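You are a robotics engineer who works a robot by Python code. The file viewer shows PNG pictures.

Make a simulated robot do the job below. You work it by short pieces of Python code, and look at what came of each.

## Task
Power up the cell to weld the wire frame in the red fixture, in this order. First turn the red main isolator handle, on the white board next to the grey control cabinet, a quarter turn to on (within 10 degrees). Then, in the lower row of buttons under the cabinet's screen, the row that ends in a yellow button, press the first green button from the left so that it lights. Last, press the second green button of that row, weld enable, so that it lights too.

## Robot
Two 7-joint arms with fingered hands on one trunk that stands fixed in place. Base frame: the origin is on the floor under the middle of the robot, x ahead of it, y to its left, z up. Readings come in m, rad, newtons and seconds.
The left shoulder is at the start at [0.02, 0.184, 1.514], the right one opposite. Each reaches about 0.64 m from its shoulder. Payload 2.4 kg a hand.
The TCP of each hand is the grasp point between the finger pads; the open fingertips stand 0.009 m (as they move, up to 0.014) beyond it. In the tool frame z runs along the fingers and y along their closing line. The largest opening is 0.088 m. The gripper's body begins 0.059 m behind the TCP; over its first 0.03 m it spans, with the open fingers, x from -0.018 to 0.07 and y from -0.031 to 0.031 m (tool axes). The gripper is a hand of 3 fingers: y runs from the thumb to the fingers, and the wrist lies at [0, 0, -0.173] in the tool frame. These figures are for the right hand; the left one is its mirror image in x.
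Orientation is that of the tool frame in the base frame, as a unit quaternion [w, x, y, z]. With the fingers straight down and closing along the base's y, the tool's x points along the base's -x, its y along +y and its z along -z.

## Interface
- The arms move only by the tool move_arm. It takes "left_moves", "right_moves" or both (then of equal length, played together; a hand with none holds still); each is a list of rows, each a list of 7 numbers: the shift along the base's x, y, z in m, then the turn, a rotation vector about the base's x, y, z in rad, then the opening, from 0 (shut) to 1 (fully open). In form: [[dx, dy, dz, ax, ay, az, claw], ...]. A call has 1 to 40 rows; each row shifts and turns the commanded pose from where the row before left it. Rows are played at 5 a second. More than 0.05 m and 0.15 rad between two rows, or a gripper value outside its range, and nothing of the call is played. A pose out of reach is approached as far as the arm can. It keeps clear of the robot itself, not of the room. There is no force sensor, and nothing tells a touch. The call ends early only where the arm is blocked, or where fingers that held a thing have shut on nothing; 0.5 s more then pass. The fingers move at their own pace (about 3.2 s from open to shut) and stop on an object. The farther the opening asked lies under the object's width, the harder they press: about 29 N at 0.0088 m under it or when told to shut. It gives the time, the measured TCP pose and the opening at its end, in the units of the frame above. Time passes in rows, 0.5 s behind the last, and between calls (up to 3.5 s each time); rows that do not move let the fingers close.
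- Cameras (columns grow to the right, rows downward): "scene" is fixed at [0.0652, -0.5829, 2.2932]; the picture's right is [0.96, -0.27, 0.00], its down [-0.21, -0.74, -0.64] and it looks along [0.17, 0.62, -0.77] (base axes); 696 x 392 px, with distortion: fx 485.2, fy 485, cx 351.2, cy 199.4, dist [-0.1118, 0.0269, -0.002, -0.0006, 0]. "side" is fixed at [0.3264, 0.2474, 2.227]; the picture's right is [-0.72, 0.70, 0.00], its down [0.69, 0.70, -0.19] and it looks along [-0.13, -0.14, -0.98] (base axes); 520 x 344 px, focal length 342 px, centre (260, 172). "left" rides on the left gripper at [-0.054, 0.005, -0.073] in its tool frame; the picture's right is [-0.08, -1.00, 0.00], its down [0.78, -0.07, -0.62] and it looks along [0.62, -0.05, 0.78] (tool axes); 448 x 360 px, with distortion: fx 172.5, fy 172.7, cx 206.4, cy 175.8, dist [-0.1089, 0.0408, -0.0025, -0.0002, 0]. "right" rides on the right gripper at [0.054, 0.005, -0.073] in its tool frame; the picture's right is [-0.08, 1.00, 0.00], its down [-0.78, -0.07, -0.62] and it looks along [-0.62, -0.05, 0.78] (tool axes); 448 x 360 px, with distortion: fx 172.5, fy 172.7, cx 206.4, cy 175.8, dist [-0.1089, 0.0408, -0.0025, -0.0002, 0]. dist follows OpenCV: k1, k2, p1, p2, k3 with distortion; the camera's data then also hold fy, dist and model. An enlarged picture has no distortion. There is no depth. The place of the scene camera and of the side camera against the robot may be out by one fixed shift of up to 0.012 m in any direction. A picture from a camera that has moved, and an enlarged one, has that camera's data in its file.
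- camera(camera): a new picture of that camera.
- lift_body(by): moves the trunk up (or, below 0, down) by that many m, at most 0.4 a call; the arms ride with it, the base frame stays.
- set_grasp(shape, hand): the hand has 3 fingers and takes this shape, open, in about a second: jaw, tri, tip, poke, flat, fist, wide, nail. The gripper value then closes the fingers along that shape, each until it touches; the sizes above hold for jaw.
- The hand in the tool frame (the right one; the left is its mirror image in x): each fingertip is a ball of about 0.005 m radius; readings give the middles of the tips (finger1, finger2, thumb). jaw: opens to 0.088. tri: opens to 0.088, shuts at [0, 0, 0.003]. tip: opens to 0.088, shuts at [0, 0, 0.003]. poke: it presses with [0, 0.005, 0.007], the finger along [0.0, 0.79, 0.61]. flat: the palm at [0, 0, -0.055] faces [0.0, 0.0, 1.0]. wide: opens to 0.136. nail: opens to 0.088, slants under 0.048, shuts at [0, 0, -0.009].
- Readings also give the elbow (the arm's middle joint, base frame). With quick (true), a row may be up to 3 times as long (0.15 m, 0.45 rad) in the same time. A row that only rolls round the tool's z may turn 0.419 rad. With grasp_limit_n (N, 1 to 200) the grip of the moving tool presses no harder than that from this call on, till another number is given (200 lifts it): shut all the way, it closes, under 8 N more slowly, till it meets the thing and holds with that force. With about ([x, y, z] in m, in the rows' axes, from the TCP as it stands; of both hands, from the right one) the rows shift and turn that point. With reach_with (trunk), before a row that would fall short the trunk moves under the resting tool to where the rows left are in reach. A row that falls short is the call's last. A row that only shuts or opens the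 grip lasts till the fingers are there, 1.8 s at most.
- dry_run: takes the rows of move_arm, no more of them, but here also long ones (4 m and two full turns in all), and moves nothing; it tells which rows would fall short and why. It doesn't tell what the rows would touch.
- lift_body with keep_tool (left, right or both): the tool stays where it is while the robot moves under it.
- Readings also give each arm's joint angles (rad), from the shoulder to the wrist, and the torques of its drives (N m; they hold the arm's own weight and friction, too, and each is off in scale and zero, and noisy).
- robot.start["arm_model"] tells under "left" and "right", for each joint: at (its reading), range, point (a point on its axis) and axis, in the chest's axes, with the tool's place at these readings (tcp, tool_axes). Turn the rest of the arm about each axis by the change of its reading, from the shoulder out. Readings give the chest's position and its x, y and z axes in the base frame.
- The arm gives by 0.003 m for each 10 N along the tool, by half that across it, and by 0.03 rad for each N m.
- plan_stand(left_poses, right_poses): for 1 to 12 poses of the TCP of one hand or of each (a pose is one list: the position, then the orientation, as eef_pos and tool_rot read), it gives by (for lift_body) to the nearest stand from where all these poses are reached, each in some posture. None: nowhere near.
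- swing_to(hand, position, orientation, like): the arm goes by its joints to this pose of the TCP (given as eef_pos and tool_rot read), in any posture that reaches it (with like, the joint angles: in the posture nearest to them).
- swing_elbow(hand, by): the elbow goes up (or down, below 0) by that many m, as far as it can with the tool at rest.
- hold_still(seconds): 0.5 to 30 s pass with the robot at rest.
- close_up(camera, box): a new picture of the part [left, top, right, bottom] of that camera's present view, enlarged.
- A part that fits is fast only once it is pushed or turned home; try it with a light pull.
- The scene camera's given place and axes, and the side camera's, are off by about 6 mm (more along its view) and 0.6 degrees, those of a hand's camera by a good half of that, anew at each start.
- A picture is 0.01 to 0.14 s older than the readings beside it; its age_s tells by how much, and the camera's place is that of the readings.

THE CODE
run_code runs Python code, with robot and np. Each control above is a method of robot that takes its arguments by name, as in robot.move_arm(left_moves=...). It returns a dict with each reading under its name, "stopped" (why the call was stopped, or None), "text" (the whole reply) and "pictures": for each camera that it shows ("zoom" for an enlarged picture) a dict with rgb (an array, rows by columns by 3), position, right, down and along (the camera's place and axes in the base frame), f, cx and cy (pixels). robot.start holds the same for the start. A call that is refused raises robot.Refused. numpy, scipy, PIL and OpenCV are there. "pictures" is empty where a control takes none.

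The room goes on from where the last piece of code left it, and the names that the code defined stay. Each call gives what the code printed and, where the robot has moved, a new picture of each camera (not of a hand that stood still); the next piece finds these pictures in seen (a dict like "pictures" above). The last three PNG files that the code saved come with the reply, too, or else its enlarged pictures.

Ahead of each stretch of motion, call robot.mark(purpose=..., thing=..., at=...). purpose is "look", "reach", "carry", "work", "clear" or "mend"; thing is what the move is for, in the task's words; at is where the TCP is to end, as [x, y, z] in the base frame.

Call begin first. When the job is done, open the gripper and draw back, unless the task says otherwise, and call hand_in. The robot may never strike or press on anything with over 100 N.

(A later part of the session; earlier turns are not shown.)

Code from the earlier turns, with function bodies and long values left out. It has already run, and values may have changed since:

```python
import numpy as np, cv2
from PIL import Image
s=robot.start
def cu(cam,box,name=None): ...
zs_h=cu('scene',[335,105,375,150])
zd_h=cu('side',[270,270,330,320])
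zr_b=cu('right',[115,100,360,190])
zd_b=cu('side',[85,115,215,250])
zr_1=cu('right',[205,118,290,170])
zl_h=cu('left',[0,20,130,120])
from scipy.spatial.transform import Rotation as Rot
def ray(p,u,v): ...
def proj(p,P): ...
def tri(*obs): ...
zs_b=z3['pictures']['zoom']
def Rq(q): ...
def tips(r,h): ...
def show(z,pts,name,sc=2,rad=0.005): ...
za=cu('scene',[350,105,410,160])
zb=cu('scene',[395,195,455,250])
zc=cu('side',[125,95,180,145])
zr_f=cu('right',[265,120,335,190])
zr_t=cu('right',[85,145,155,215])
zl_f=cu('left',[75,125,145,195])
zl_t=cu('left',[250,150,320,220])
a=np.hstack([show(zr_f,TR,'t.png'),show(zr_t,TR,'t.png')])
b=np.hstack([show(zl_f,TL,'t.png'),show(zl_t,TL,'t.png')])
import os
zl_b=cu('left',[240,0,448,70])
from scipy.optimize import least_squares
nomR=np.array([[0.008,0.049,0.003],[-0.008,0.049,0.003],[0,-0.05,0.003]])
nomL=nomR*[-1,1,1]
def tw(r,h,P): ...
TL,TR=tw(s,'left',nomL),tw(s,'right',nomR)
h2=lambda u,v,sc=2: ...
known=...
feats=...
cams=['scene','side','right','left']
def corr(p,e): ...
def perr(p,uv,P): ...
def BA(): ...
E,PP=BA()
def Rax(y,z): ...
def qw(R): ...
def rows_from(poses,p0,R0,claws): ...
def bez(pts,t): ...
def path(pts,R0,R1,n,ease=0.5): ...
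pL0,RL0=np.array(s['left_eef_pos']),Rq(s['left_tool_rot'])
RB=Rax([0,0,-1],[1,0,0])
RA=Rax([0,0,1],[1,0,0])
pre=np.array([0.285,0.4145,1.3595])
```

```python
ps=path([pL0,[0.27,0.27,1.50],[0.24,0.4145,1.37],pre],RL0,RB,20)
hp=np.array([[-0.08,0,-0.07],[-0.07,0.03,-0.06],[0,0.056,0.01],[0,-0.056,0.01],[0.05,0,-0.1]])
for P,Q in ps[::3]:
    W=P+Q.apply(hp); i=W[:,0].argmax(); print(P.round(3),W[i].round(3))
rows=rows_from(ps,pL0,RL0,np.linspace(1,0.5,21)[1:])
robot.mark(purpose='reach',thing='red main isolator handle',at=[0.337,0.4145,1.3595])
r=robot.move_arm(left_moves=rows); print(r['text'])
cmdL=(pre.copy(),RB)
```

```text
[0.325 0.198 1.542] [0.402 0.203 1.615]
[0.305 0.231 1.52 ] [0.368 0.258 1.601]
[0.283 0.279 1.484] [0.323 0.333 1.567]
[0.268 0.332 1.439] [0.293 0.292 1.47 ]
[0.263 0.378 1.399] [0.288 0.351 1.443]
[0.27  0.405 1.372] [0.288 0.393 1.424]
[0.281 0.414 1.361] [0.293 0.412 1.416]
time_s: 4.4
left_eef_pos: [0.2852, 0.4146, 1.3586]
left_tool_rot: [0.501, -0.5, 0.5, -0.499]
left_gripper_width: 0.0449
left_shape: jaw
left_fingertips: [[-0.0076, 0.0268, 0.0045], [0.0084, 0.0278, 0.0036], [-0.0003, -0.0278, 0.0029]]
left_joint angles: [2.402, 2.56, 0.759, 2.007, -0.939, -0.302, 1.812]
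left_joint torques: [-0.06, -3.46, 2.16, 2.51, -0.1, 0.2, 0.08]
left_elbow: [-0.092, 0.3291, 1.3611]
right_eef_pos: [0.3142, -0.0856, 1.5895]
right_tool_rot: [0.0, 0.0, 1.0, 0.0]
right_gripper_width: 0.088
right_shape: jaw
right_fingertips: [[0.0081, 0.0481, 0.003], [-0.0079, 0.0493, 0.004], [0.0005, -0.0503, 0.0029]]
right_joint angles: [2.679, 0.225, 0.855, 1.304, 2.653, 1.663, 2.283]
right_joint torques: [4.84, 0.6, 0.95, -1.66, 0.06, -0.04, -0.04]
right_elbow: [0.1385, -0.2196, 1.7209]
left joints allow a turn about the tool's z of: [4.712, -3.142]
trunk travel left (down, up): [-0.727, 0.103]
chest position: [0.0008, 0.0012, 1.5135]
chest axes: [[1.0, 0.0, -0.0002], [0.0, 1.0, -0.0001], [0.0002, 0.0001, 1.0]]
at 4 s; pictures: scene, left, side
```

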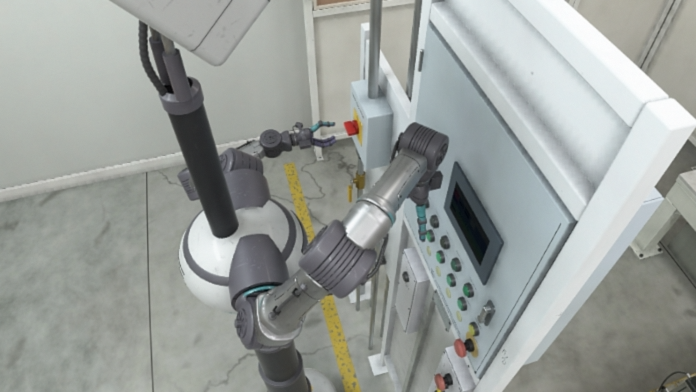

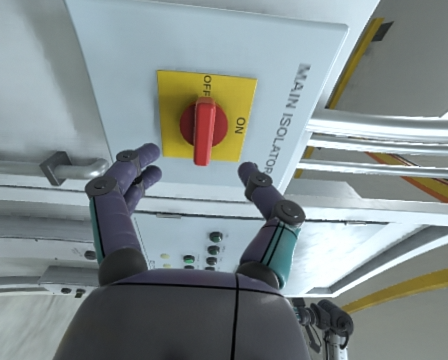

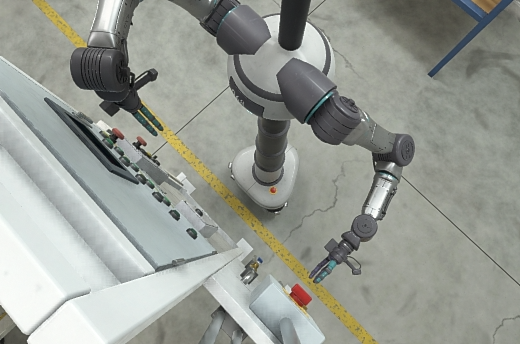

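```python
r1=r
z1l=cu('left',[135,55,275,195]); z1s=cu('scene',[295,105,375,155]); z1d=cu('side',[270,250,350,320])
T1=tips(r1,'left')
pts=[PP[n] for n in PP if n[0] in 'hp']
def show2(z,c,big,small,name,sc=2):
    z=corr(z,E[c]); im=show(z,big,name,sc)
    for P in small:
        uv=(proj(z,P)+0.5)*sc-0.5; cv2.drawMarker(im,(int(round(uv[0])),int(round(uv[1]))),(0,0,255),cv2.MARKER_CROSS,9,1)
    Image.fromarray(im).save(name)
show2(z1l,'left',T1,pts,'a.png',3);show2(z1s,'scene',T1,pts,'b.png');show2(z1d,'side',T1,pts,'c.png')
```

```text
at 4 s; pictures: a.png, b.png, c.png
```

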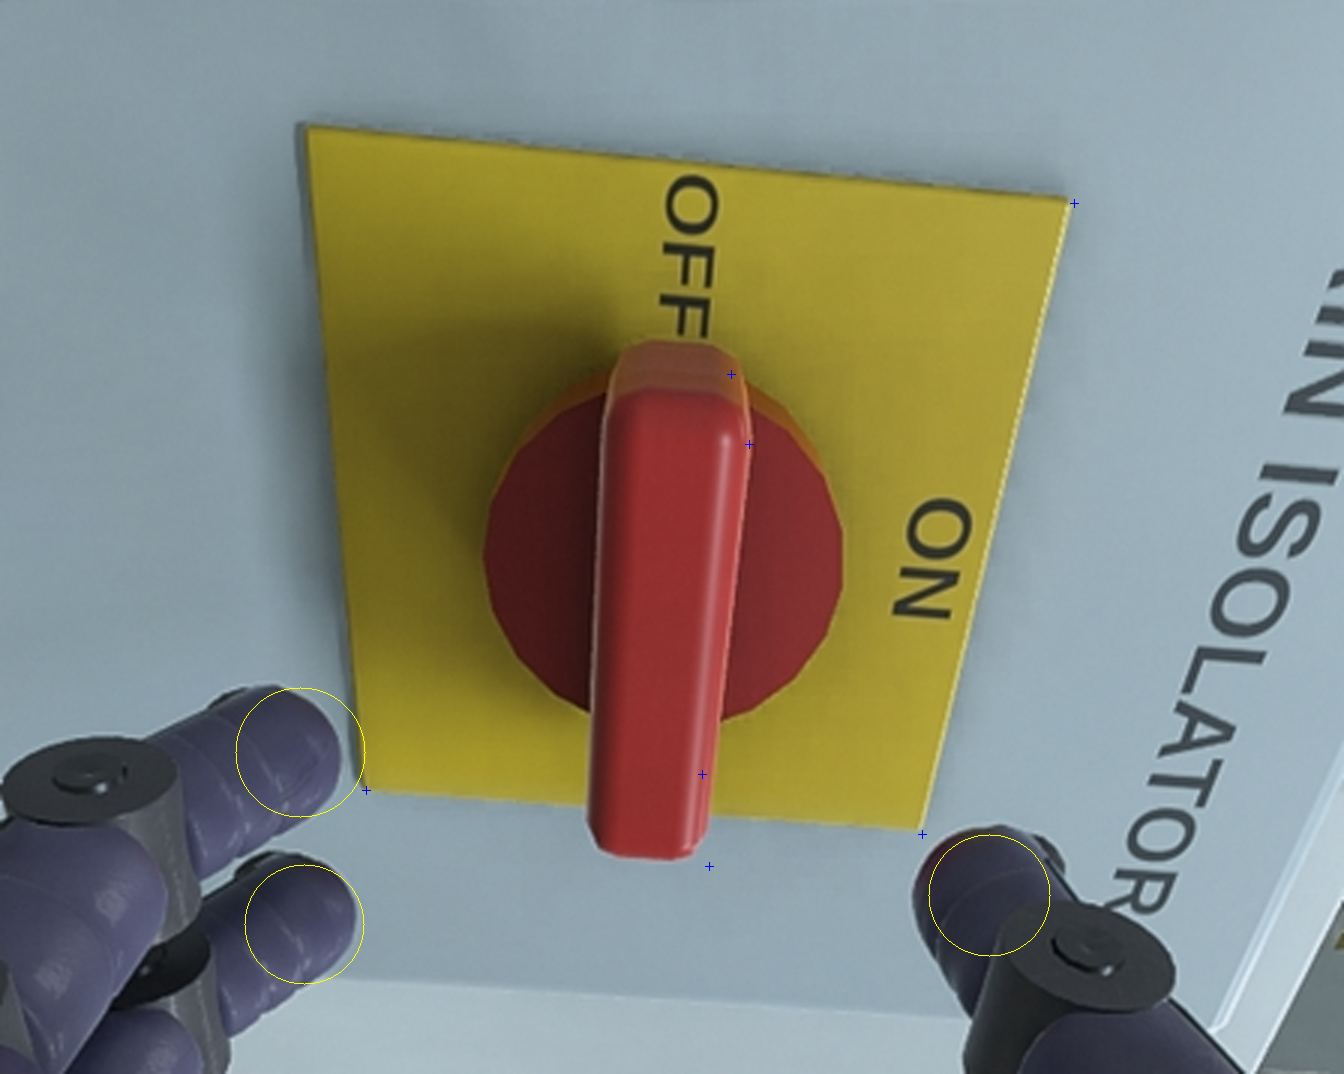

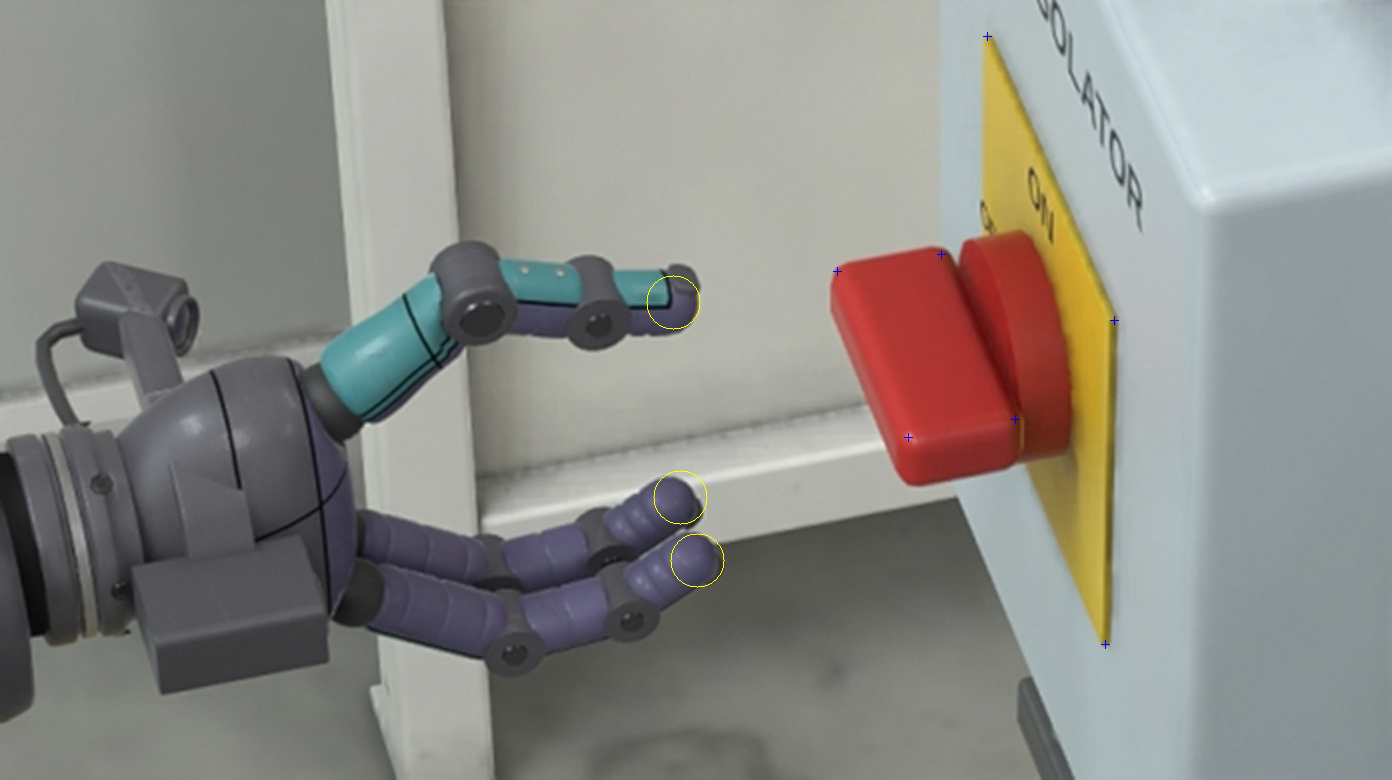

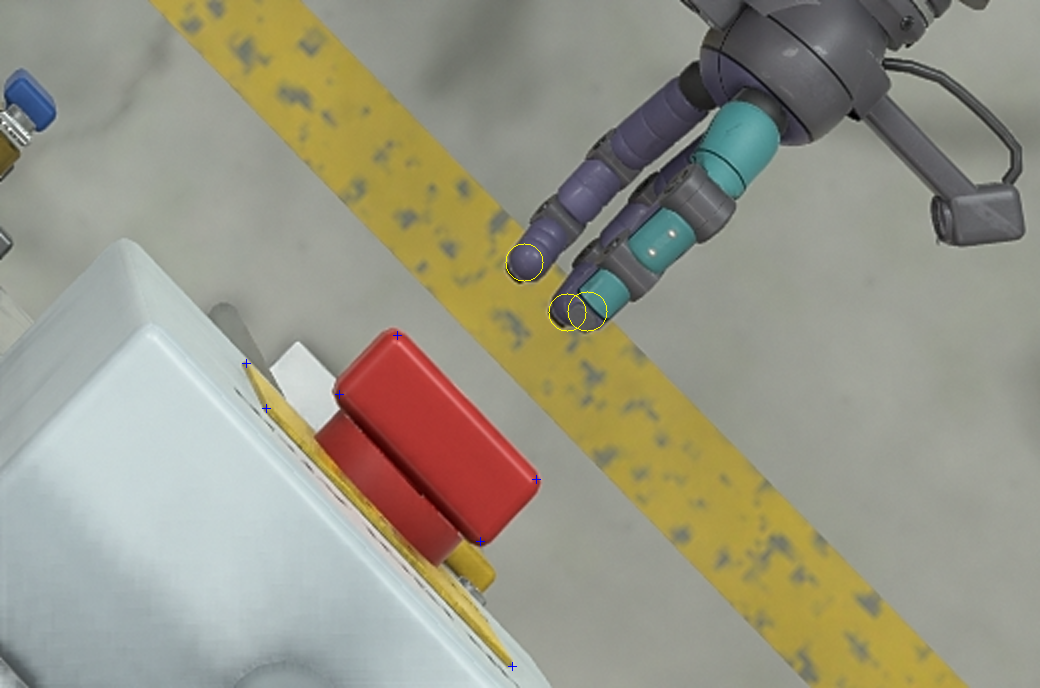

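```python
feats['p_tp'].append(('left',z1l,h2(1070,200,3)));feats['p_tm'].append(('left',z1l,h2(921,829,3)));feats['p_bm'].append(('left',z1l,h2(366,789,3)))
known+=[('scene',z1s,h2(674,502),T1[0],.001),('scene',z1s,h2(692,560),T1[1],.001),('scene',z1s,h2(671,306),T1[2],.001),('side',z1d,h2(525,262),T1[1],.001),('side',z1d,h2(569,308),T1[0],.001)]
E,PP=BA()
ctr=(PP['p_tp']+PP['p_bm'])/2; print(ctr)
g=np.array([0.3335,ctr[1],ctr[2]+0.0005])
assert np.linalg.norm(g[1:]-pre[1:])<0.004
ps=path([pre,g],RB,RB,5)
rows=rows_from(ps,pre,RB,[0.47,0.44,0.41,0.38,0.35])+[[0,0,0,0,0,0,0]]
robot.mark(purpose='reach',thing='red main isolator handle',at=g.tolist())
r=robot.move_arm(left_moves=rows); print(r['text'])
z1l=cu('left',[125,75,285,235]); z1s=cu('scene',[305,105,385,155]); z1d=cu('side',[265,255,345,325])
```

```text
scene [-6.6 -3.9 10.7] [-0.27 -0.02  0.06]
side [ 5.9 -3.2  0.6] [ 0.12  0.31 -0.05]
right [-0.2  2.6 -3. ] [ 0.   -0.23  0.03]
left [ 3.8 -0.2 -7.4] [ 0.16 -0.05 -0.37]
h_ymf [0.3252 0.3901 1.3668] [0.7 1.3 1.8]
h_ypf [0.325  0.4375 1.3659] [0.7 1.4 1.8]
h_ymb [0.3452 0.3901 1.3663] [0.7 1.3 1.9]
h_ypb [0.3451 0.4383 1.3646] [0.9 1.5 2.2]
p_tp [0.3585 0.4551 1.399 ] [0.8 0.8 1. ]
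p_tm [0.3589 0.3751 1.3993] [0.8 0.9 1. ]
p_bm [0.3584 0.3755 1.32  ] [0.8 0.8 1. ]
b1 [0.4155 0.0142 1.348 ] [0.9 0.8 1.6]
b2 [ 0.4161 -0.0483  1.3491] [1.  0.9 1.6]
b3 [ 0.4169 -0.111   1.3478] [1.2 1.  2.2]
b4 [ 0.4165 -0.1716  1.3484] [1.3 1.2 2.3]
b5 [ 0.4162 -0.2336  1.3474] [1.3 1.4 2.3]
cost 14.499084065577065 2.480209491757533
[0.35845148 0.41531226 1.35946293]
time_s: 7.3
left_eef_pos: [0.3338, 0.4157, 1.3597]
left_tool_rot: [0.5, -0.5, 0.501, -0.499]
left_gripper_width: 0.01
left_shape: jaw
left_fingertips: [[-0.0074, 0.0089, 0.0028], [0.0083, 0.009, 0.0035], [-0.0003, -0.0101, 0.0019]]
left_joint angles: [2.539, 2.382, 0.59, 1.897, -0.932, -0.168, 1.84]
left_joint torques: [0.04, -4.38, 1.67, 1.74, -0.07, 0.15, 0.09]
left_elbow: [-0.0589, 0.3612, 1.3692]
right_eef_pos: [0.3144, -0.0857, 1.5895]
right_tool_rot: [0.0, 0.0, 1.0, 0.001]
right_gripper_width: 0.088
right_shape: jaw
right_fingertips: [[0.0081, 0.0481, 0.003], [-0.0079, 0.0493, 0.004], [0.0005, -0.0503, 0.0029]]
right_joint angles: [2.679, 0.225, 0.855, 1.304, 2.653, 1.663, 2.283]
right_joint torques: [4.87, 0.53, 0.88, -1.72, 0.05, -0.06, -0.05]
right_elbow: [0.1385, -0.2196, 1.7209]
left joints allow a turn about the tool's z of: [5.061, -3.142]
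trunk travel left (down, up): [-0.727, 0.103]
chest position: [0.001, 0.0012, 1.5136]
chest axes: [[1.0, -0.0001, -0.0003], [0.0001, 1.0, -0.0001], [0.0003, 0.0001, 1.0]]
at 7 s; pictures: scene, left, side, 028_zoom.png, 029_zoom.png, 030_zoom.png
```

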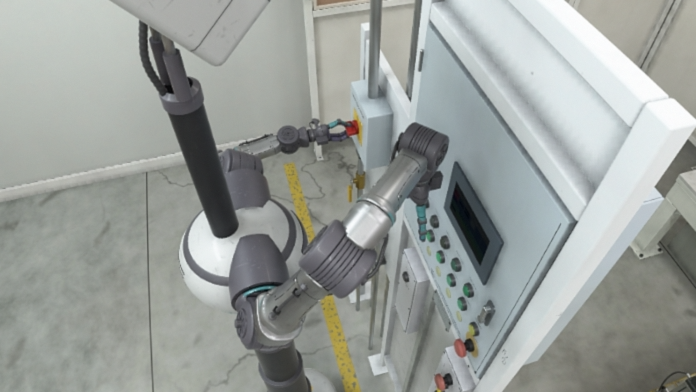

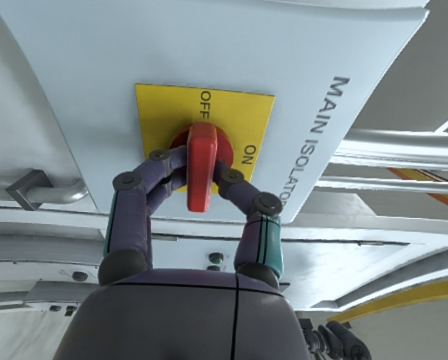

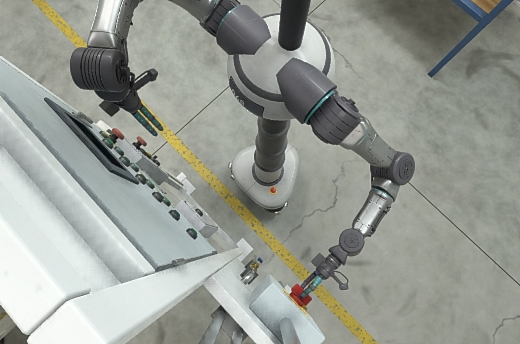

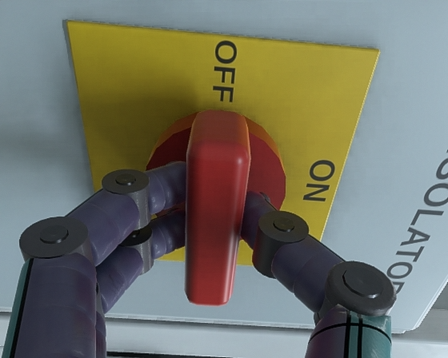

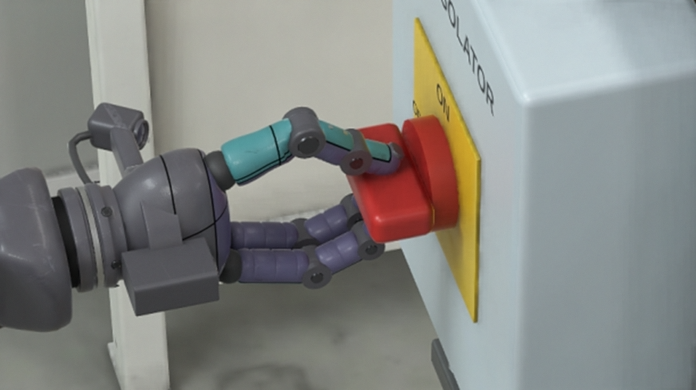

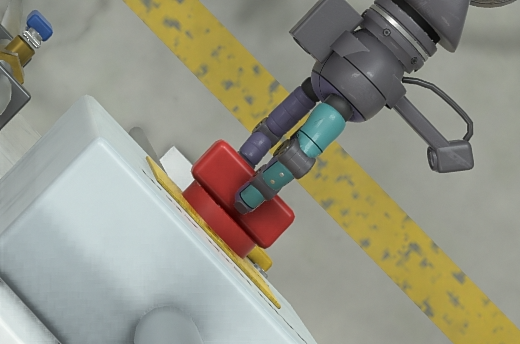

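```python
RE=Rot.from_rotvec([np.pi/2,0,0])*RB
ps=path([g,g],RB,RE,14,ease=0.4)
rows=rows_from(ps,g,RB,[0]*14)
robot.mark(purpose='work',thing='red main isolator handle',at=g.tolist())
r=robot.move_arm(left_moves=rows); print(r['text'])
z1l=cu('left',[115,65,295,245]); z1s=cu('scene',[305,105,385,155]); z1d=cu('side',[265,255,345,325])
```

```text
time_s: 10.5
left_eef_pos: [0.3336, 0.4149, 1.3603]
left_tool_rot: [0.708, 0.001, 0.706, 0.0]
left_gripper_width: 0.0104
left_shape: jaw
left_fingertips: [[-0.0074, 0.0089, 0.0028], [0.0083, 0.009, 0.0035], [-0.0003, -0.0101, 0.0019]]
left_joint angles: [2.571, 2.409, 0.597, 1.895, -1.073, -0.201, 0.389]
left_joint torques: [-0.97, -3.91, 1.54, 0.49, -0.19, 0.12, 0.06]
left_elbow: [-0.0548, 0.3557, 1.3612]
right_eef_pos: [0.3134, -0.0858, 1.5893]
right_tool_rot: [0.0, 0.0, 1.0, 0.001]
right_gripper_width: 0.088
right_shape: jaw
right_fingertips: [[0.0081, 0.0481, 0.003], [-0.0079, 0.0493, 0.004], [0.0005, -0.0503, 0.0029]]
right_joint angles: [2.679, 0.225, 0.855, 1.306, 2.653, 1.663, 2.283]
right_joint torques: [4.86, 0.62, 0.86, -1.74, 0.04, -0.03, -0.04]
right_elbow: [0.1385, -0.2196, 1.7209]
left joints allow a turn about the tool's z of: [3.491, -4.712]
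trunk travel left (down, up): [-0.727, 0.103]
chest position: [-0.0005, -0.0013, 1.5142]
chest axes: [[1.0, 0.0, 0.0001], [0.0, 1.0, 0.0005], [-0.0001, -0.0005, 1.0]]
at 11 s; pictures: scene, left, side, 033_zoom.png, 034_zoom.png, 035_zoom.png
```

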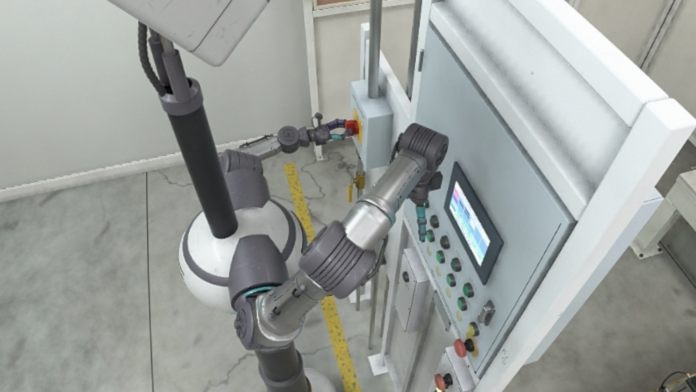

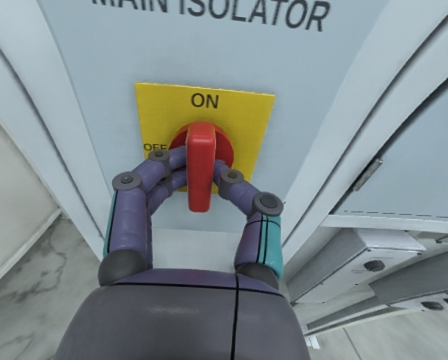

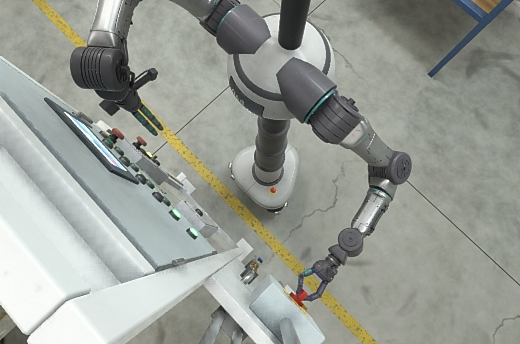

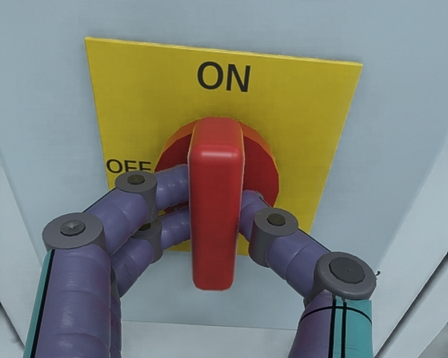

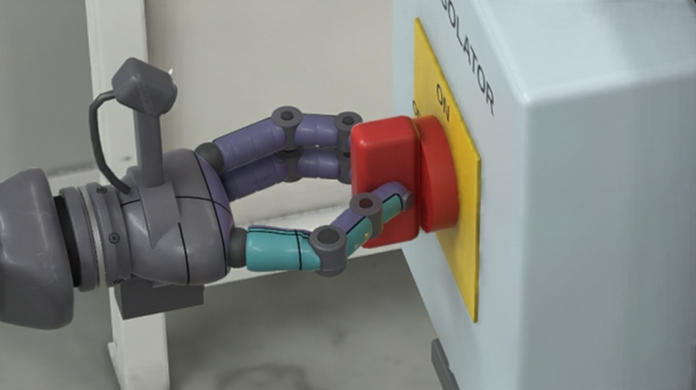

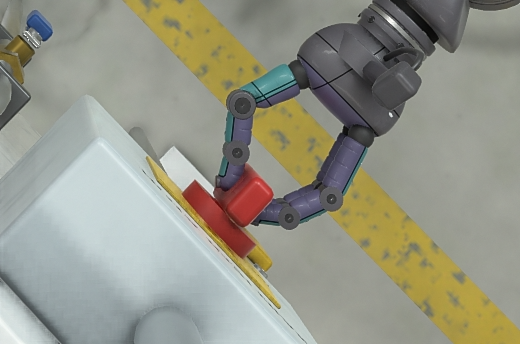

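```python
back=np.array([0.27,0.405,1.36])
ps=path([g,g-[0.04,0,0],back],RE,RE,6)
rows=[[0,0,0,0,0,0,0.4]]+rows_from(ps,g,RE,[0.5,0.6,0.7,0.8,0.9,1.0])
d=robot.dry_run(left_moves=rows);print(d['text'])
assert 'every row is in reach' in d['text']
robot.mark(purpose='clear',thing='red main isolator handle',at=back.tolist())
r=robot.move_arm(left_moves=rows); print(r['stopped'],r['left_eef_pos'])
robot.mark(purpose='reach',thing='first green button from the left (control on)',at=[0.385,0.014,1.348])
r=robot.set_grasp(shape='poke',hand='right'); print(r['text'])
z1l=cu('left',[135,55,275,195]); z2s=cu('scene',[385,170,465,250]); z2d=cu('side',[100,70,180,145])
```

```text
every row is in reach
left fingertips at the last pose, as now bent (base frame): [[0.273, 0.414, 1.367], [0.273, 0.414, 1.351], [0.272, 0.395, 1.359]]
None [0.2709, 0.4055, 1.3596]
time_s: 15.0
left_eef_pos: [0.271, 0.4055, 1.3594]
left_tool_rot: [0.707, -0.001, 0.707, 0.0]
left_gripper_width: 0.0881
left_shape: jaw
left_fingertips: [[-0.0077, 0.0492, 0.0034], [0.0084, 0.0489, 0.0047], [0.0002, -0.0504, 0.0036]]
left_joint angles: [2.279, 2.56, 0.766, 2.07, -0.665, -0.248, -0.003]
left_joint torques: [-0.69, -3.36, 2.13, 2.2, -0.04, 0.1, 0.04]
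left_elbow: [-0.1112, 0.3302, 1.3774]
right_eef_pos: [0.3139, -0.0859, 1.5883]
right_tool_rot: [0.0, 0.0, 1.0, 0.001]
right_gripper_width: 0.0
right_shape: poke
right_fingertips: [[0.0084, 0.0061, -0.0192], [-0.0079, 0.0059, -0.0188], [0.0004, 0.0037, 0.0011]]
right_joint angles: [2.679, 0.227, 0.855, 1.306, 2.653, 1.662, 2.283]
right_joint torques: [4.86, 0.49, 0.92, -1.77, 0.04, -0.02, -0.04]
right_elbow: [0.1385, -0.2196, 1.7209]
trunk travel left (down, up): [-0.727, 0.103]
chest position: [0.0008, -0.0002, 1.5145]
chest axes: [[1.0, 0.0, -0.0001], [0.0, 1.0, -0.0001], [0.0001, 0.0001, 1.0]]
at 15 s; pictures: scene, right, left, side, 040_zoom.png, 041_zoom.png, 042_zoom.png
```

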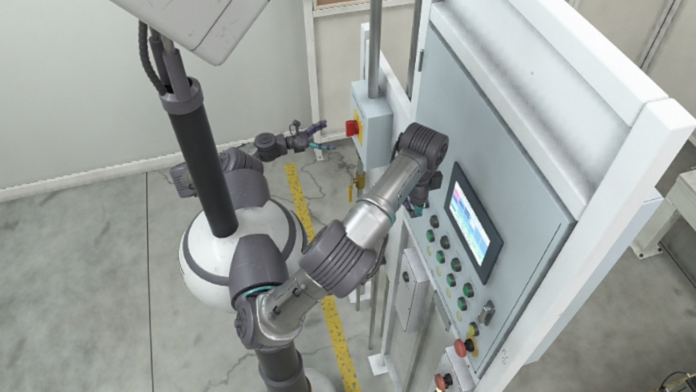

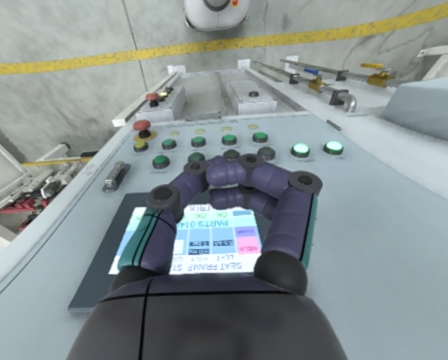

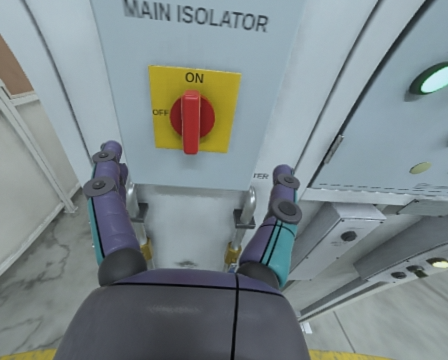

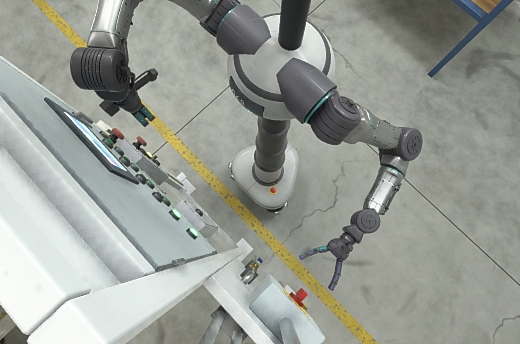

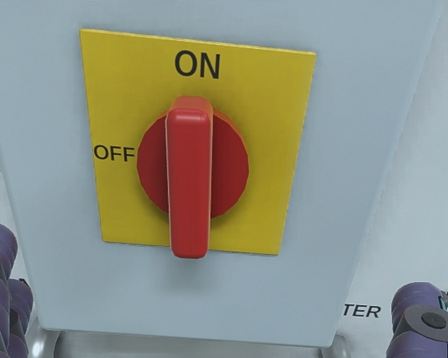

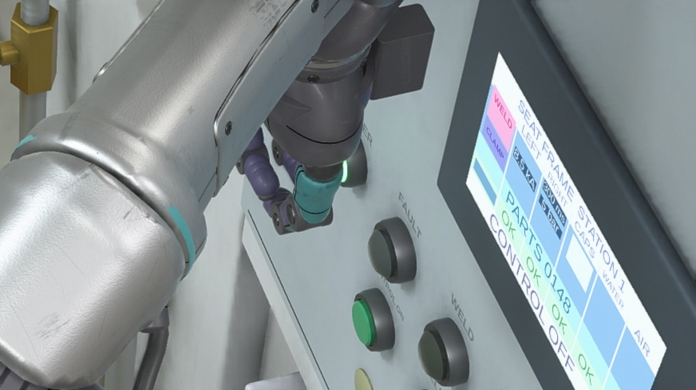

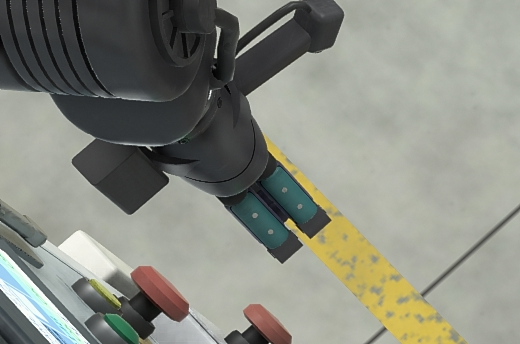

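```python
r2=r
z2r=cu('right',[130,120,340,260]); show2(z2r,'right',tips(r2,'right'),[tw(r2,'right',[0,0.005,0.007])],'a.png',3)
pR0,RR0=np.array(r2['right_eef_pos']),Rq(r2['right_tool_rot'])
Rf=Rax([0,1,0],[1,0,0])
tipT=np.array([0,0.0043,0.0015])
B1=np.array([0.416,0.0142,1.3483]);B2=np.array([0.416,-0.0481,1.3483])
for roll in (0,-45,-90,45,90):
  for yaw,pitch in ((0,0),(0,20),(15,15)):
    R1=Rot.from_euler('ZYX',[yaw,pitch,roll],degrees=True)*Rf
    p1=B1-[0.035,0,0]-R1.apply(tipT)
    ps=path([pR0,[0.33,-0.06,1.50],p1-[0.04,0,-0.01],p1],RR0,R1,20)
    rows=rows_from(ps,pR0,RR0,[0]*20)+[[0.035,0,0,0,0,0,0],[-0.03,0,0,0,0,0,0],[0,-0.0623,0,0,0,0,0],[0.03,0,0,0,0,0,0],[-0.08,0,0,0,0,0,0]]
    print(roll,yaw,pitch,robot.dry_run(right_moves=rows)['text'].split('\n')[0])
```

```text
0 0 0 right hand would fall short: row 9, 10, 11, 12, 13, 14, 15, 16, 17, 18, 19, 20, 21, 22, 23, 24, 25 (row 9: joint 1, 7 at its end (1 is at the shoulder); short by 0.009 m and 0.052 rad; another posture of the arm reaches the last pose; with reach_with the robot looks for a place from which the rows are in reach)
0 0 20 right hand would fall short: row 11, 12, 13, 14, 15, 16, 17, 18, 19, 20, 21, 22, 23, 24, 25 (row 11: joint 1, 2, 7 at its end (1 is at the shoulder); short by 0.008 m and 0.035 rad; another posture of the arm reaches the last pose; with reach_with the robot looks for a place from which the rows are in reach)
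0 15 15 right hand would fall short: row 11, 12, 13, 14, 15, 16, 17, 18, 19, 20, 21, 22, 23, 24, 25 (row 11: joint 1, 7 at its end (1 is at the shoulder); short by 0.014 m and 0.07 rad; another posture of the arm reaches the last pose; with reach_with the robot looks for a place from which the rows are in reach)
-45 0 0 every row is in reach
-45 0 20 every row is in reach
-45 15 15 every row is in reach
-90 0 0 every row is in reach
-90 0 20 every row is in reach
-90 15 15 every row is in reach
45 0 0 right hand would fall short: row 9, 10, 11, 12, 13, 14, 15, 16, 17, 18, 19, 20, 21, 22, 23, 24, 25 (row 9: joint 1, 7 at its end (1 is at the shoulder); short by 0.017 m and 0.087 rad; another posture of the arm reaches the last pose; with reach_with the robot looks for a place from which the rows are in reach)
45 0 20 right hand would fall short: row 11, 12, 13, 14, 15, 16, 17, 18, 19, 20, 21, 22, 23, 24, 25 (row 11: joint 1, 2, 7 at its end (1 is at the shoulder); short by 0.005 m and 0.017 rad; another posture of the arm reaches the last pose; with reach_with the robot looks for a place from which the rows are in reach)
45 15 15 right hand would fall short: row 12, 13, 14, 15, 16, 17, 18, 19, 20, 21, 22, 23, 24, 25 (row 12: joint 2, 5 at its end (1 is at the shoulder); short by 0.007 m and 0.035 rad; another posture of the arm reaches the last pose; with reach_with the robot looks for a place from which the rows are in reach)
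90 0 0 right hand would fall short: row 11, 12, 13, 14, 15, 16, 17, 18, 19, 20, 21, 22, 23, 24, 25 (row 11: joint 5, 7 at its end (1 is at the shoulder); short by 0.02 m and 0.14 rad; another posture of the arm reaches the last pose; with reach_with the robot looks for a place from which the rows are in reach)
90 0 20 right hand would fall short: row 11, 12, 13, 14, 15, 16, 17, 18, 19, 20, 21, 22, 23, 24, 25 (row 11: joint 5, 7 at its end (1 is at the shoulder); short by 0.021 m and 0.122 rad; another posture of the arm reaches the last pose; with reach_with the robot looks for a place from which the rows are in reach)
90 15 15 right hand would fall short: row 12, 13, 14, 15, 16, 17, 18, 19, 20, 21, 22, 23, 24, 25 (row 12: joint 5, 7 at its end (1 is at the shoulder); short by 0.009 m and 0.052 rad; another posture of the arm reaches the last pose; with reach_with the robot looks for a place from which the rows are in reach)
at 15 s; pictures: scene, side, a.png
```

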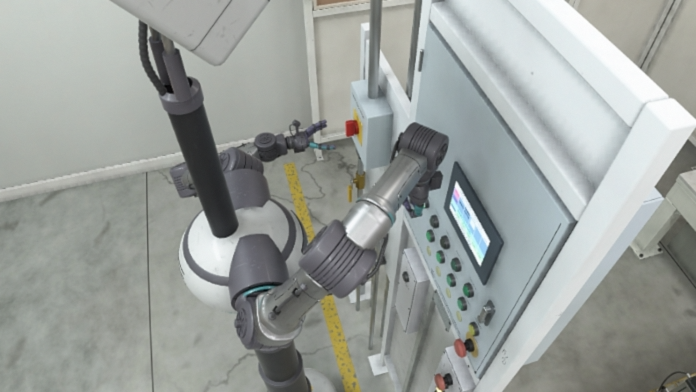

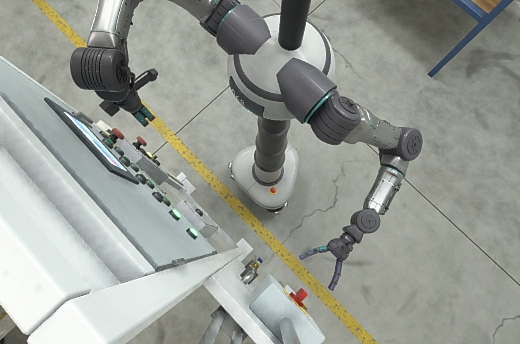

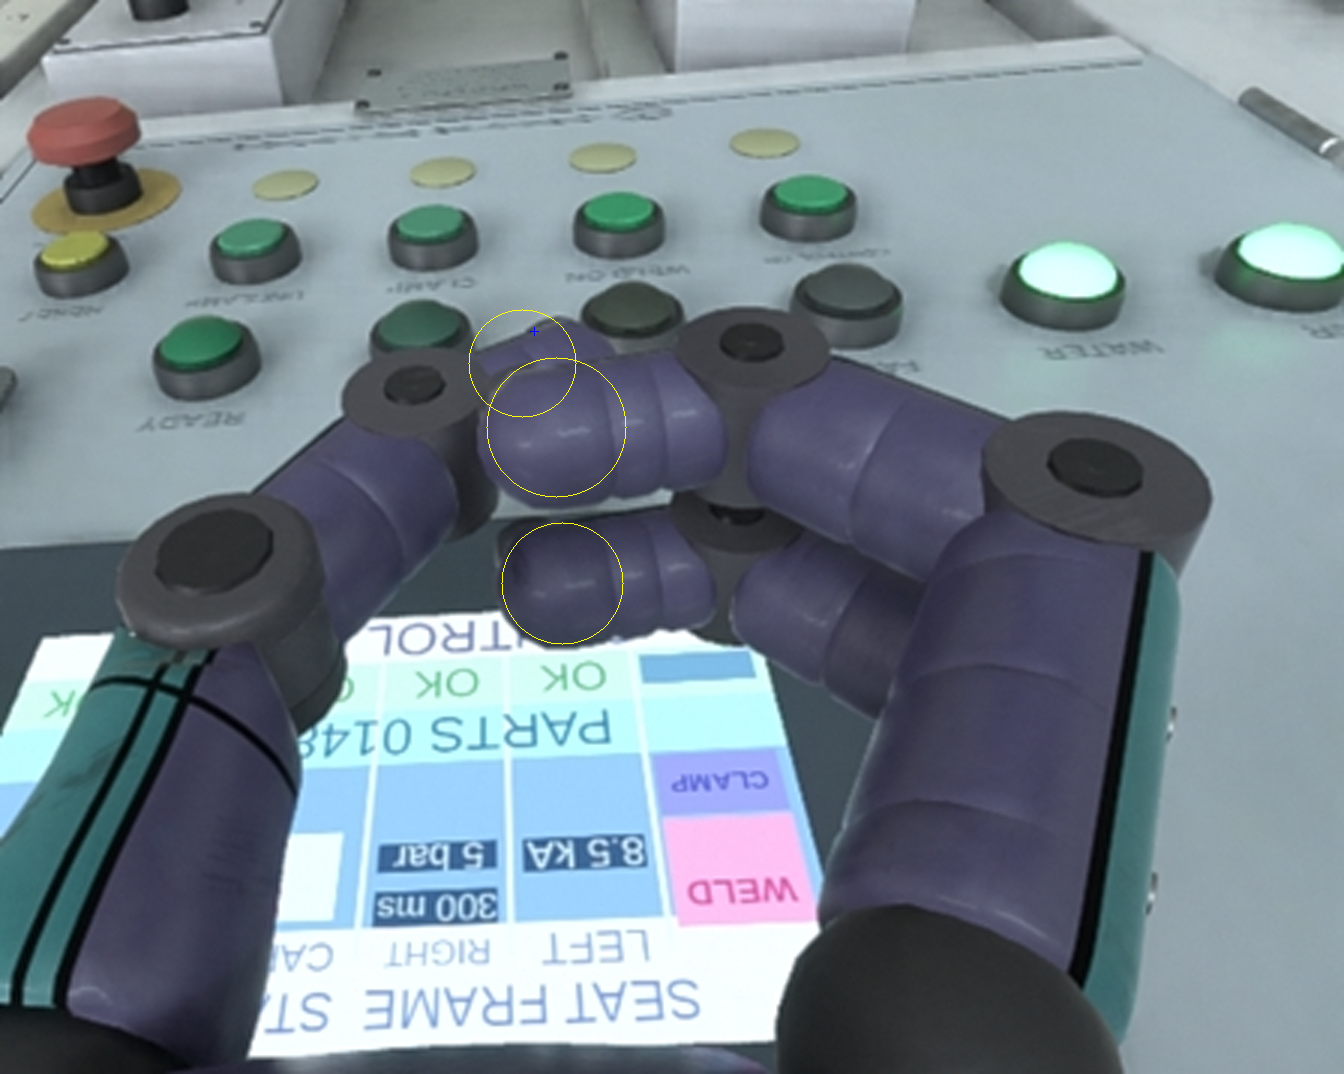

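```python
RP=Rot.from_euler('ZYX',[0,-8,-90],degrees=True)*Rf
p1=B1-[0.035,0,0]-RP.apply(tipT)
ps=path([pR0,[0.33,-0.06,1.50],p1-[0.04,0,-0.01],p1],RR0,RP,20)
rows=rows_from(ps,pR0,RR0,[0]*20)
print(np.linalg.norm(np.array(rows)[:,3:6],axis=1).max())
hp=np.array([[0.08,0,-0.07],[0.07,0.03,-0.06],[0,0.045,-0.01],[0,0,0.01],[-0.05,0,-0.07]])
print(max((P+Q.apply(hp))[:,0].max() for P,Q in ps))
d=robot.dry_run(right_moves=rows+[[0.037,0,0,0,0,0,0],[-0.03,0,0,0,0,0,0],[0,-0.0623,0,0,0,0,0],[0.03,0,0,0,0,0,0],[-0.08,0,0,0,0,0,0]]);print(d['text'])
assert 'every row is in reach' in d['text']
robot.mark(purpose='reach',thing='first green button from the left (control on)',at=p1.tolist())
r=robot.move_arm(right_moves=rows); print(r['text'])
r3=r
z3r=cu('right',[130,70,300,230]); z3s=cu('scene',[395,210,460,270]); z3d=cu('side',[130,160,200,220])
T3=tips(r3,'right')
for z,c,n in ((z3r,'right','a'),(z3s,'scene','b'),(z3d,'side','c')): show2(z,c,T3,[B1,B2],n+'.png')
```

```text
0.1358530126990019
0.38881883425017505
right hand would fall short: row 25 (row 25: joint 2, 6, 7 at its end (1 is at the shoulder); short by 0.028 m and 0.0 rad; another posture of the arm reaches the last pose; with reach_with the robot looks for a place from which the rows are in reach)
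right fingertips at the last pose, as now bent (base frame): [[0.318, -0.056, 1.345], [0.318, -0.04, 1.345], [0.337, -0.048, 1.349]]
Traceback (most recent call last):
  File "code15", line 10, in <module>
    assert 'every row is in reach' in d['text']
           ^^^^^^^^^^^^^^^^^^^^^^^^^^^^^^^^^^^^
AssertionError
at 15 s; pictures: scene, side
```

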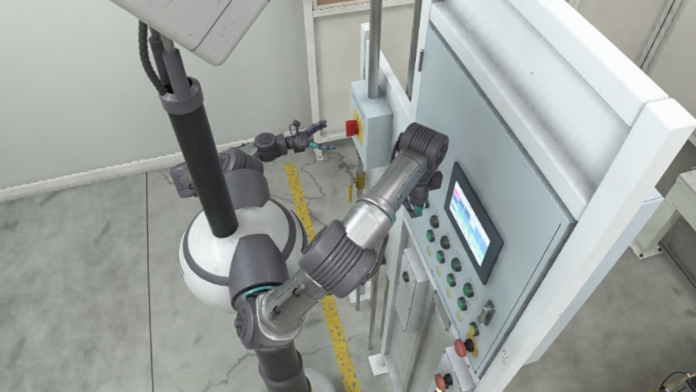

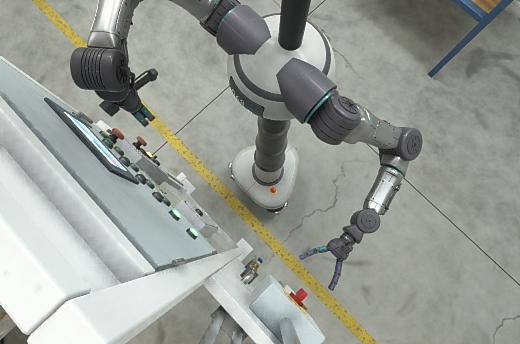

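```python
AM=s['arm_model']['right']; chest=np.array(r2['chest position'])
def fk(q):
    R=np.eye(3);t=np.zeros(3);pts=[]
    for a,p,q0,qi in zip(AM['axis'],AM['point'],AM['at'],q):
        pts.append(R@p+t+chest)
        Ri=Rot.from_rotvec(np.array(a)*(qi-q0)).as_matrix(); p=np.array(p)
        t=t+R@(p-Ri@p); R=R@Ri
    return R@AM['tcp']+t+chest,Rot.from_matrix(R@np.array(AM['tool_axes']).T),np.array(pts)
lo,hi=np.array(AM['range']).T
def ik(P,Q,q0):
    def f(q):
        p,R,_=fk(q); return np.r_[(p-P)*100,(R*Q.inv()).as_rotvec()*20,(q-q0)*0.1,0.04*((q-(lo+hi)/2)/((hi-lo)/2))**3]
    o=least_squares(f,np.clip(q0,lo+1e-3,hi-1e-3),bounds=(lo,hi)); return o.x,np.abs(o.fun[:6]).max()
for yaw,pitch,roll in ((0,-8,-90),(0,0,-90),(15,0,-90),(20,5,-70),(25,5,-50),(15,0,-120)):
    R1=Rot.from_euler('ZYX',[yaw,pitch,roll],degrees=True)*Rf
    p1=B1-[0.035,0,0]-R1.apply(tipT)
    ps=path([pR0,[0.33,-0.06,1.50],p1-[0.02,0,-0.03],p1],RR0,R1,20)
    q=np.array(r2['right_joint angles']);e=0
    for P,Q in ps: q,ee=ik(P,Q,q);e=max(e,ee)
    q2,e2=ik(p1+[-0.04,-0.062,0],R1,q)
    rows=rows_from(ps,pR0,RR0,[0]*20)+[[0.035,0,0,0,0,0,0],[-0.03,0,0,0,0,0,0],[0,-0.0623,0,0,0,0,0],[0.03,0,0,0,0,0,0],[-0.08,0,0,0,0,0,0]]
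    print((yaw,pitch,roll),q.round(2),fk(q)[2][3].round(2),round(e,3),q2.round(2),round(e2,3),R1.inv().apply([1,0,0]).round(2),robot.dry_run(right_moves=rows)['text'].split('\n')[0][:90])
```

```text
(0, -8, -90) [ 1.69 -0.33  0.58  1.78  0.28  1.97  2.64] [ 0.24 -0.09  1.52] 0.0 [ 1.86 -0.4   0.4   2.11  0.5   2.01  3.  ] 1.294 [0.   0.14 0.99] right hand would fall short: row 25 (row 25: joint 2, 6, 7 at its end (1 is at the shoulde
(0, 0, -90) [ 1.77 -0.29  0.65  1.86  0.37  1.86  2.63] [ 0.24 -0.1   1.54] 0.0 [ 1.87 -0.35  0.46  2.19  0.48  2.01  2.98] 0.001 [0. 0. 1.] every row is in reach
(15, 0, -90) [ 1.78 -0.13  0.59  1.99 -0.    1.75  2.59] [ 0.26 -0.14  1.54] 0.0 [ 1.76  0.03  0.47  2.28 -0.19  1.97  2.6 ] 0.0 [ 0.26 -0.    0.97] every row is in reach
(20, 5, -70) [ 1.71  0.11  0.74  2.06 -0.18  1.58  2.7 ] [ 0.26 -0.19  1.53] 0.001 [ 1.71  0.32  0.6   2.34 -0.4   1.72  2.68] 0.0 [ 0.29 -0.19  0.94] every row is in reach
(25, 5, -50) [ 1.49  0.37  0.97  2.07 -0.41  1.37  2.76] [ 0.25 -0.25  1.48] 0.001 [ 1.48  0.64  0.86  2.34 -0.61  1.42  2.73] 0.0 [ 0.27 -0.33  0.9 ] every row is in reach
(15, 0, -120) [ 1.84 -0.24  0.52  1.99  0.1   1.74  2.2 ] [ 0.25 -0.12  1.55] 0.0 [ 1.82 -0.11  0.4   2.28 -0.06  1.99  2.24] 0.0 [0.22 0.13 0.97] every row is in reach
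at 15 s; pictures: scene, side
```

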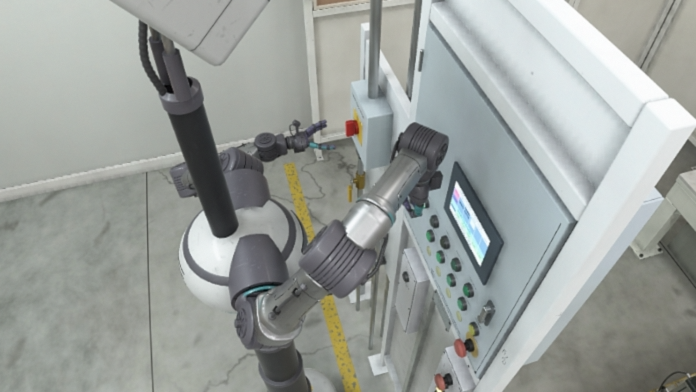

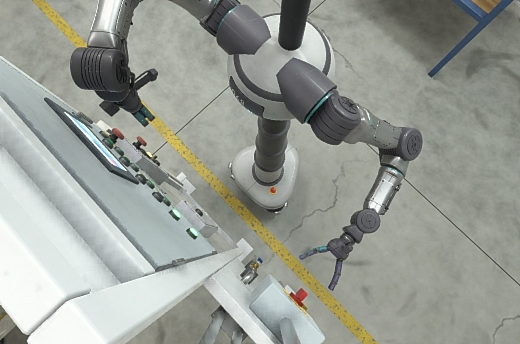

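```python
RP=Rot.from_euler('ZYX',[15,0,-112],degrees=True)*Rf
p1=B1-[0.035,0,0]-RP.apply(tipT)
ps=path([pR0,[0.33,-0.06,1.50],p1-[0.02,0,-0.03],p1],RR0,RP,22)
rows=rows_from(ps,pR0,RR0,[0]*22)
print(np.linalg.norm(np.array(rows)[:,3:6],axis=1).max(),max((P+Q.apply(hp))[:,0].max() for P,Q in ps))
d=robot.dry_run(right_moves=rows+[[0.037,0,0,0,0,0,0],[-0.03,0,0,0,0,0,0],[0,-0.0623,0,0,0,0,0],[0.03,0,0,0,0,0,0],[-0.08,0,0,0,0,0,0]]);print(d['text'])
assert 'every row is in reach' in d['text']
robot.mark(purpose='reach',thing='first green button from the left (control on)',at=p1.tolist())
r=robot.move_arm(right_moves=rows); print(r['text'])
r3=r
z3r=cu('right',[130,70,300,230]); z3s=cu('scene',[395,210,460,270]); z3d=cu('side',[130,160,200,220])
T3=tips(r3,'right')
for z,c,n in ((z3r,'right','a'),(z3s,'scene','b'),(z3d,'side','c')): show2(z,c,T3,[B1,B2],n+'.png')
```

```text
0.14185162456748923 0.38879346164402995
every row is in reach
right fingertips at the last pose, as now bent (base frame): [[0.32, -0.061, 1.351], [0.316, -0.046, 1.345], [0.337, -0.048, 1.349]]
time_s: 19.9
left_eef_pos: [0.2711, 0.4055, 1.3594]
left_tool_rot: [0.707, 0.0, 0.707, -0.002]
left_gripper_width: 0.0881
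left_shape: jaw
left_fingertips: [[-0.0077, 0.0492, 0.0034], [0.0084, 0.0489, 0.0047], [0.0002, -0.0504, 0.0036]]
left_joint angles: [2.276, 2.557, 0.768, 2.073, -0.663, -0.244, 0.0]
left_joint torques: [-0.6, -3.43, 2.14, 2.14, -0.03, 0.07, 0.03]
left_elbow: [-0.1112, 0.3302, 1.3774]
right_eef_pos: [0.3788, 0.0151, 1.3525]
right_tool_rot: [-0.469, 0.632, -0.315, 0.53]
right_gripper_width: 0.0
right_shape: poke
right_fingertips: [[0.0083, 0.0072, -0.0228], [-0.0085, 0.0066, -0.0218], [0.0, 0.0002, 0.0026]]
right_joint angles: [1.883, -0.295, 0.478, 1.993, 0.157, 1.733, 2.41]
right_joint torques: [5.59, 0.62, 0.59, -0.6, -0.02, 0.15, -0.01]
right_elbow: [0.2412, -0.1031, 1.5594]
right joints allow a turn about the tool's z of: [2.793, -5.411]
trunk travel left (down, up): [-0.727, 0.103]
chest position: [0.0005, -0.0005, 1.5122]
chest axes: [[1.0, 0.0, -0.0001], [0.0, 1.0, -0.0001], [0.0001, 0.0001, 1.0]]
at 20 s; pictures: scene, right, side, a.png, b.png, c.png
```

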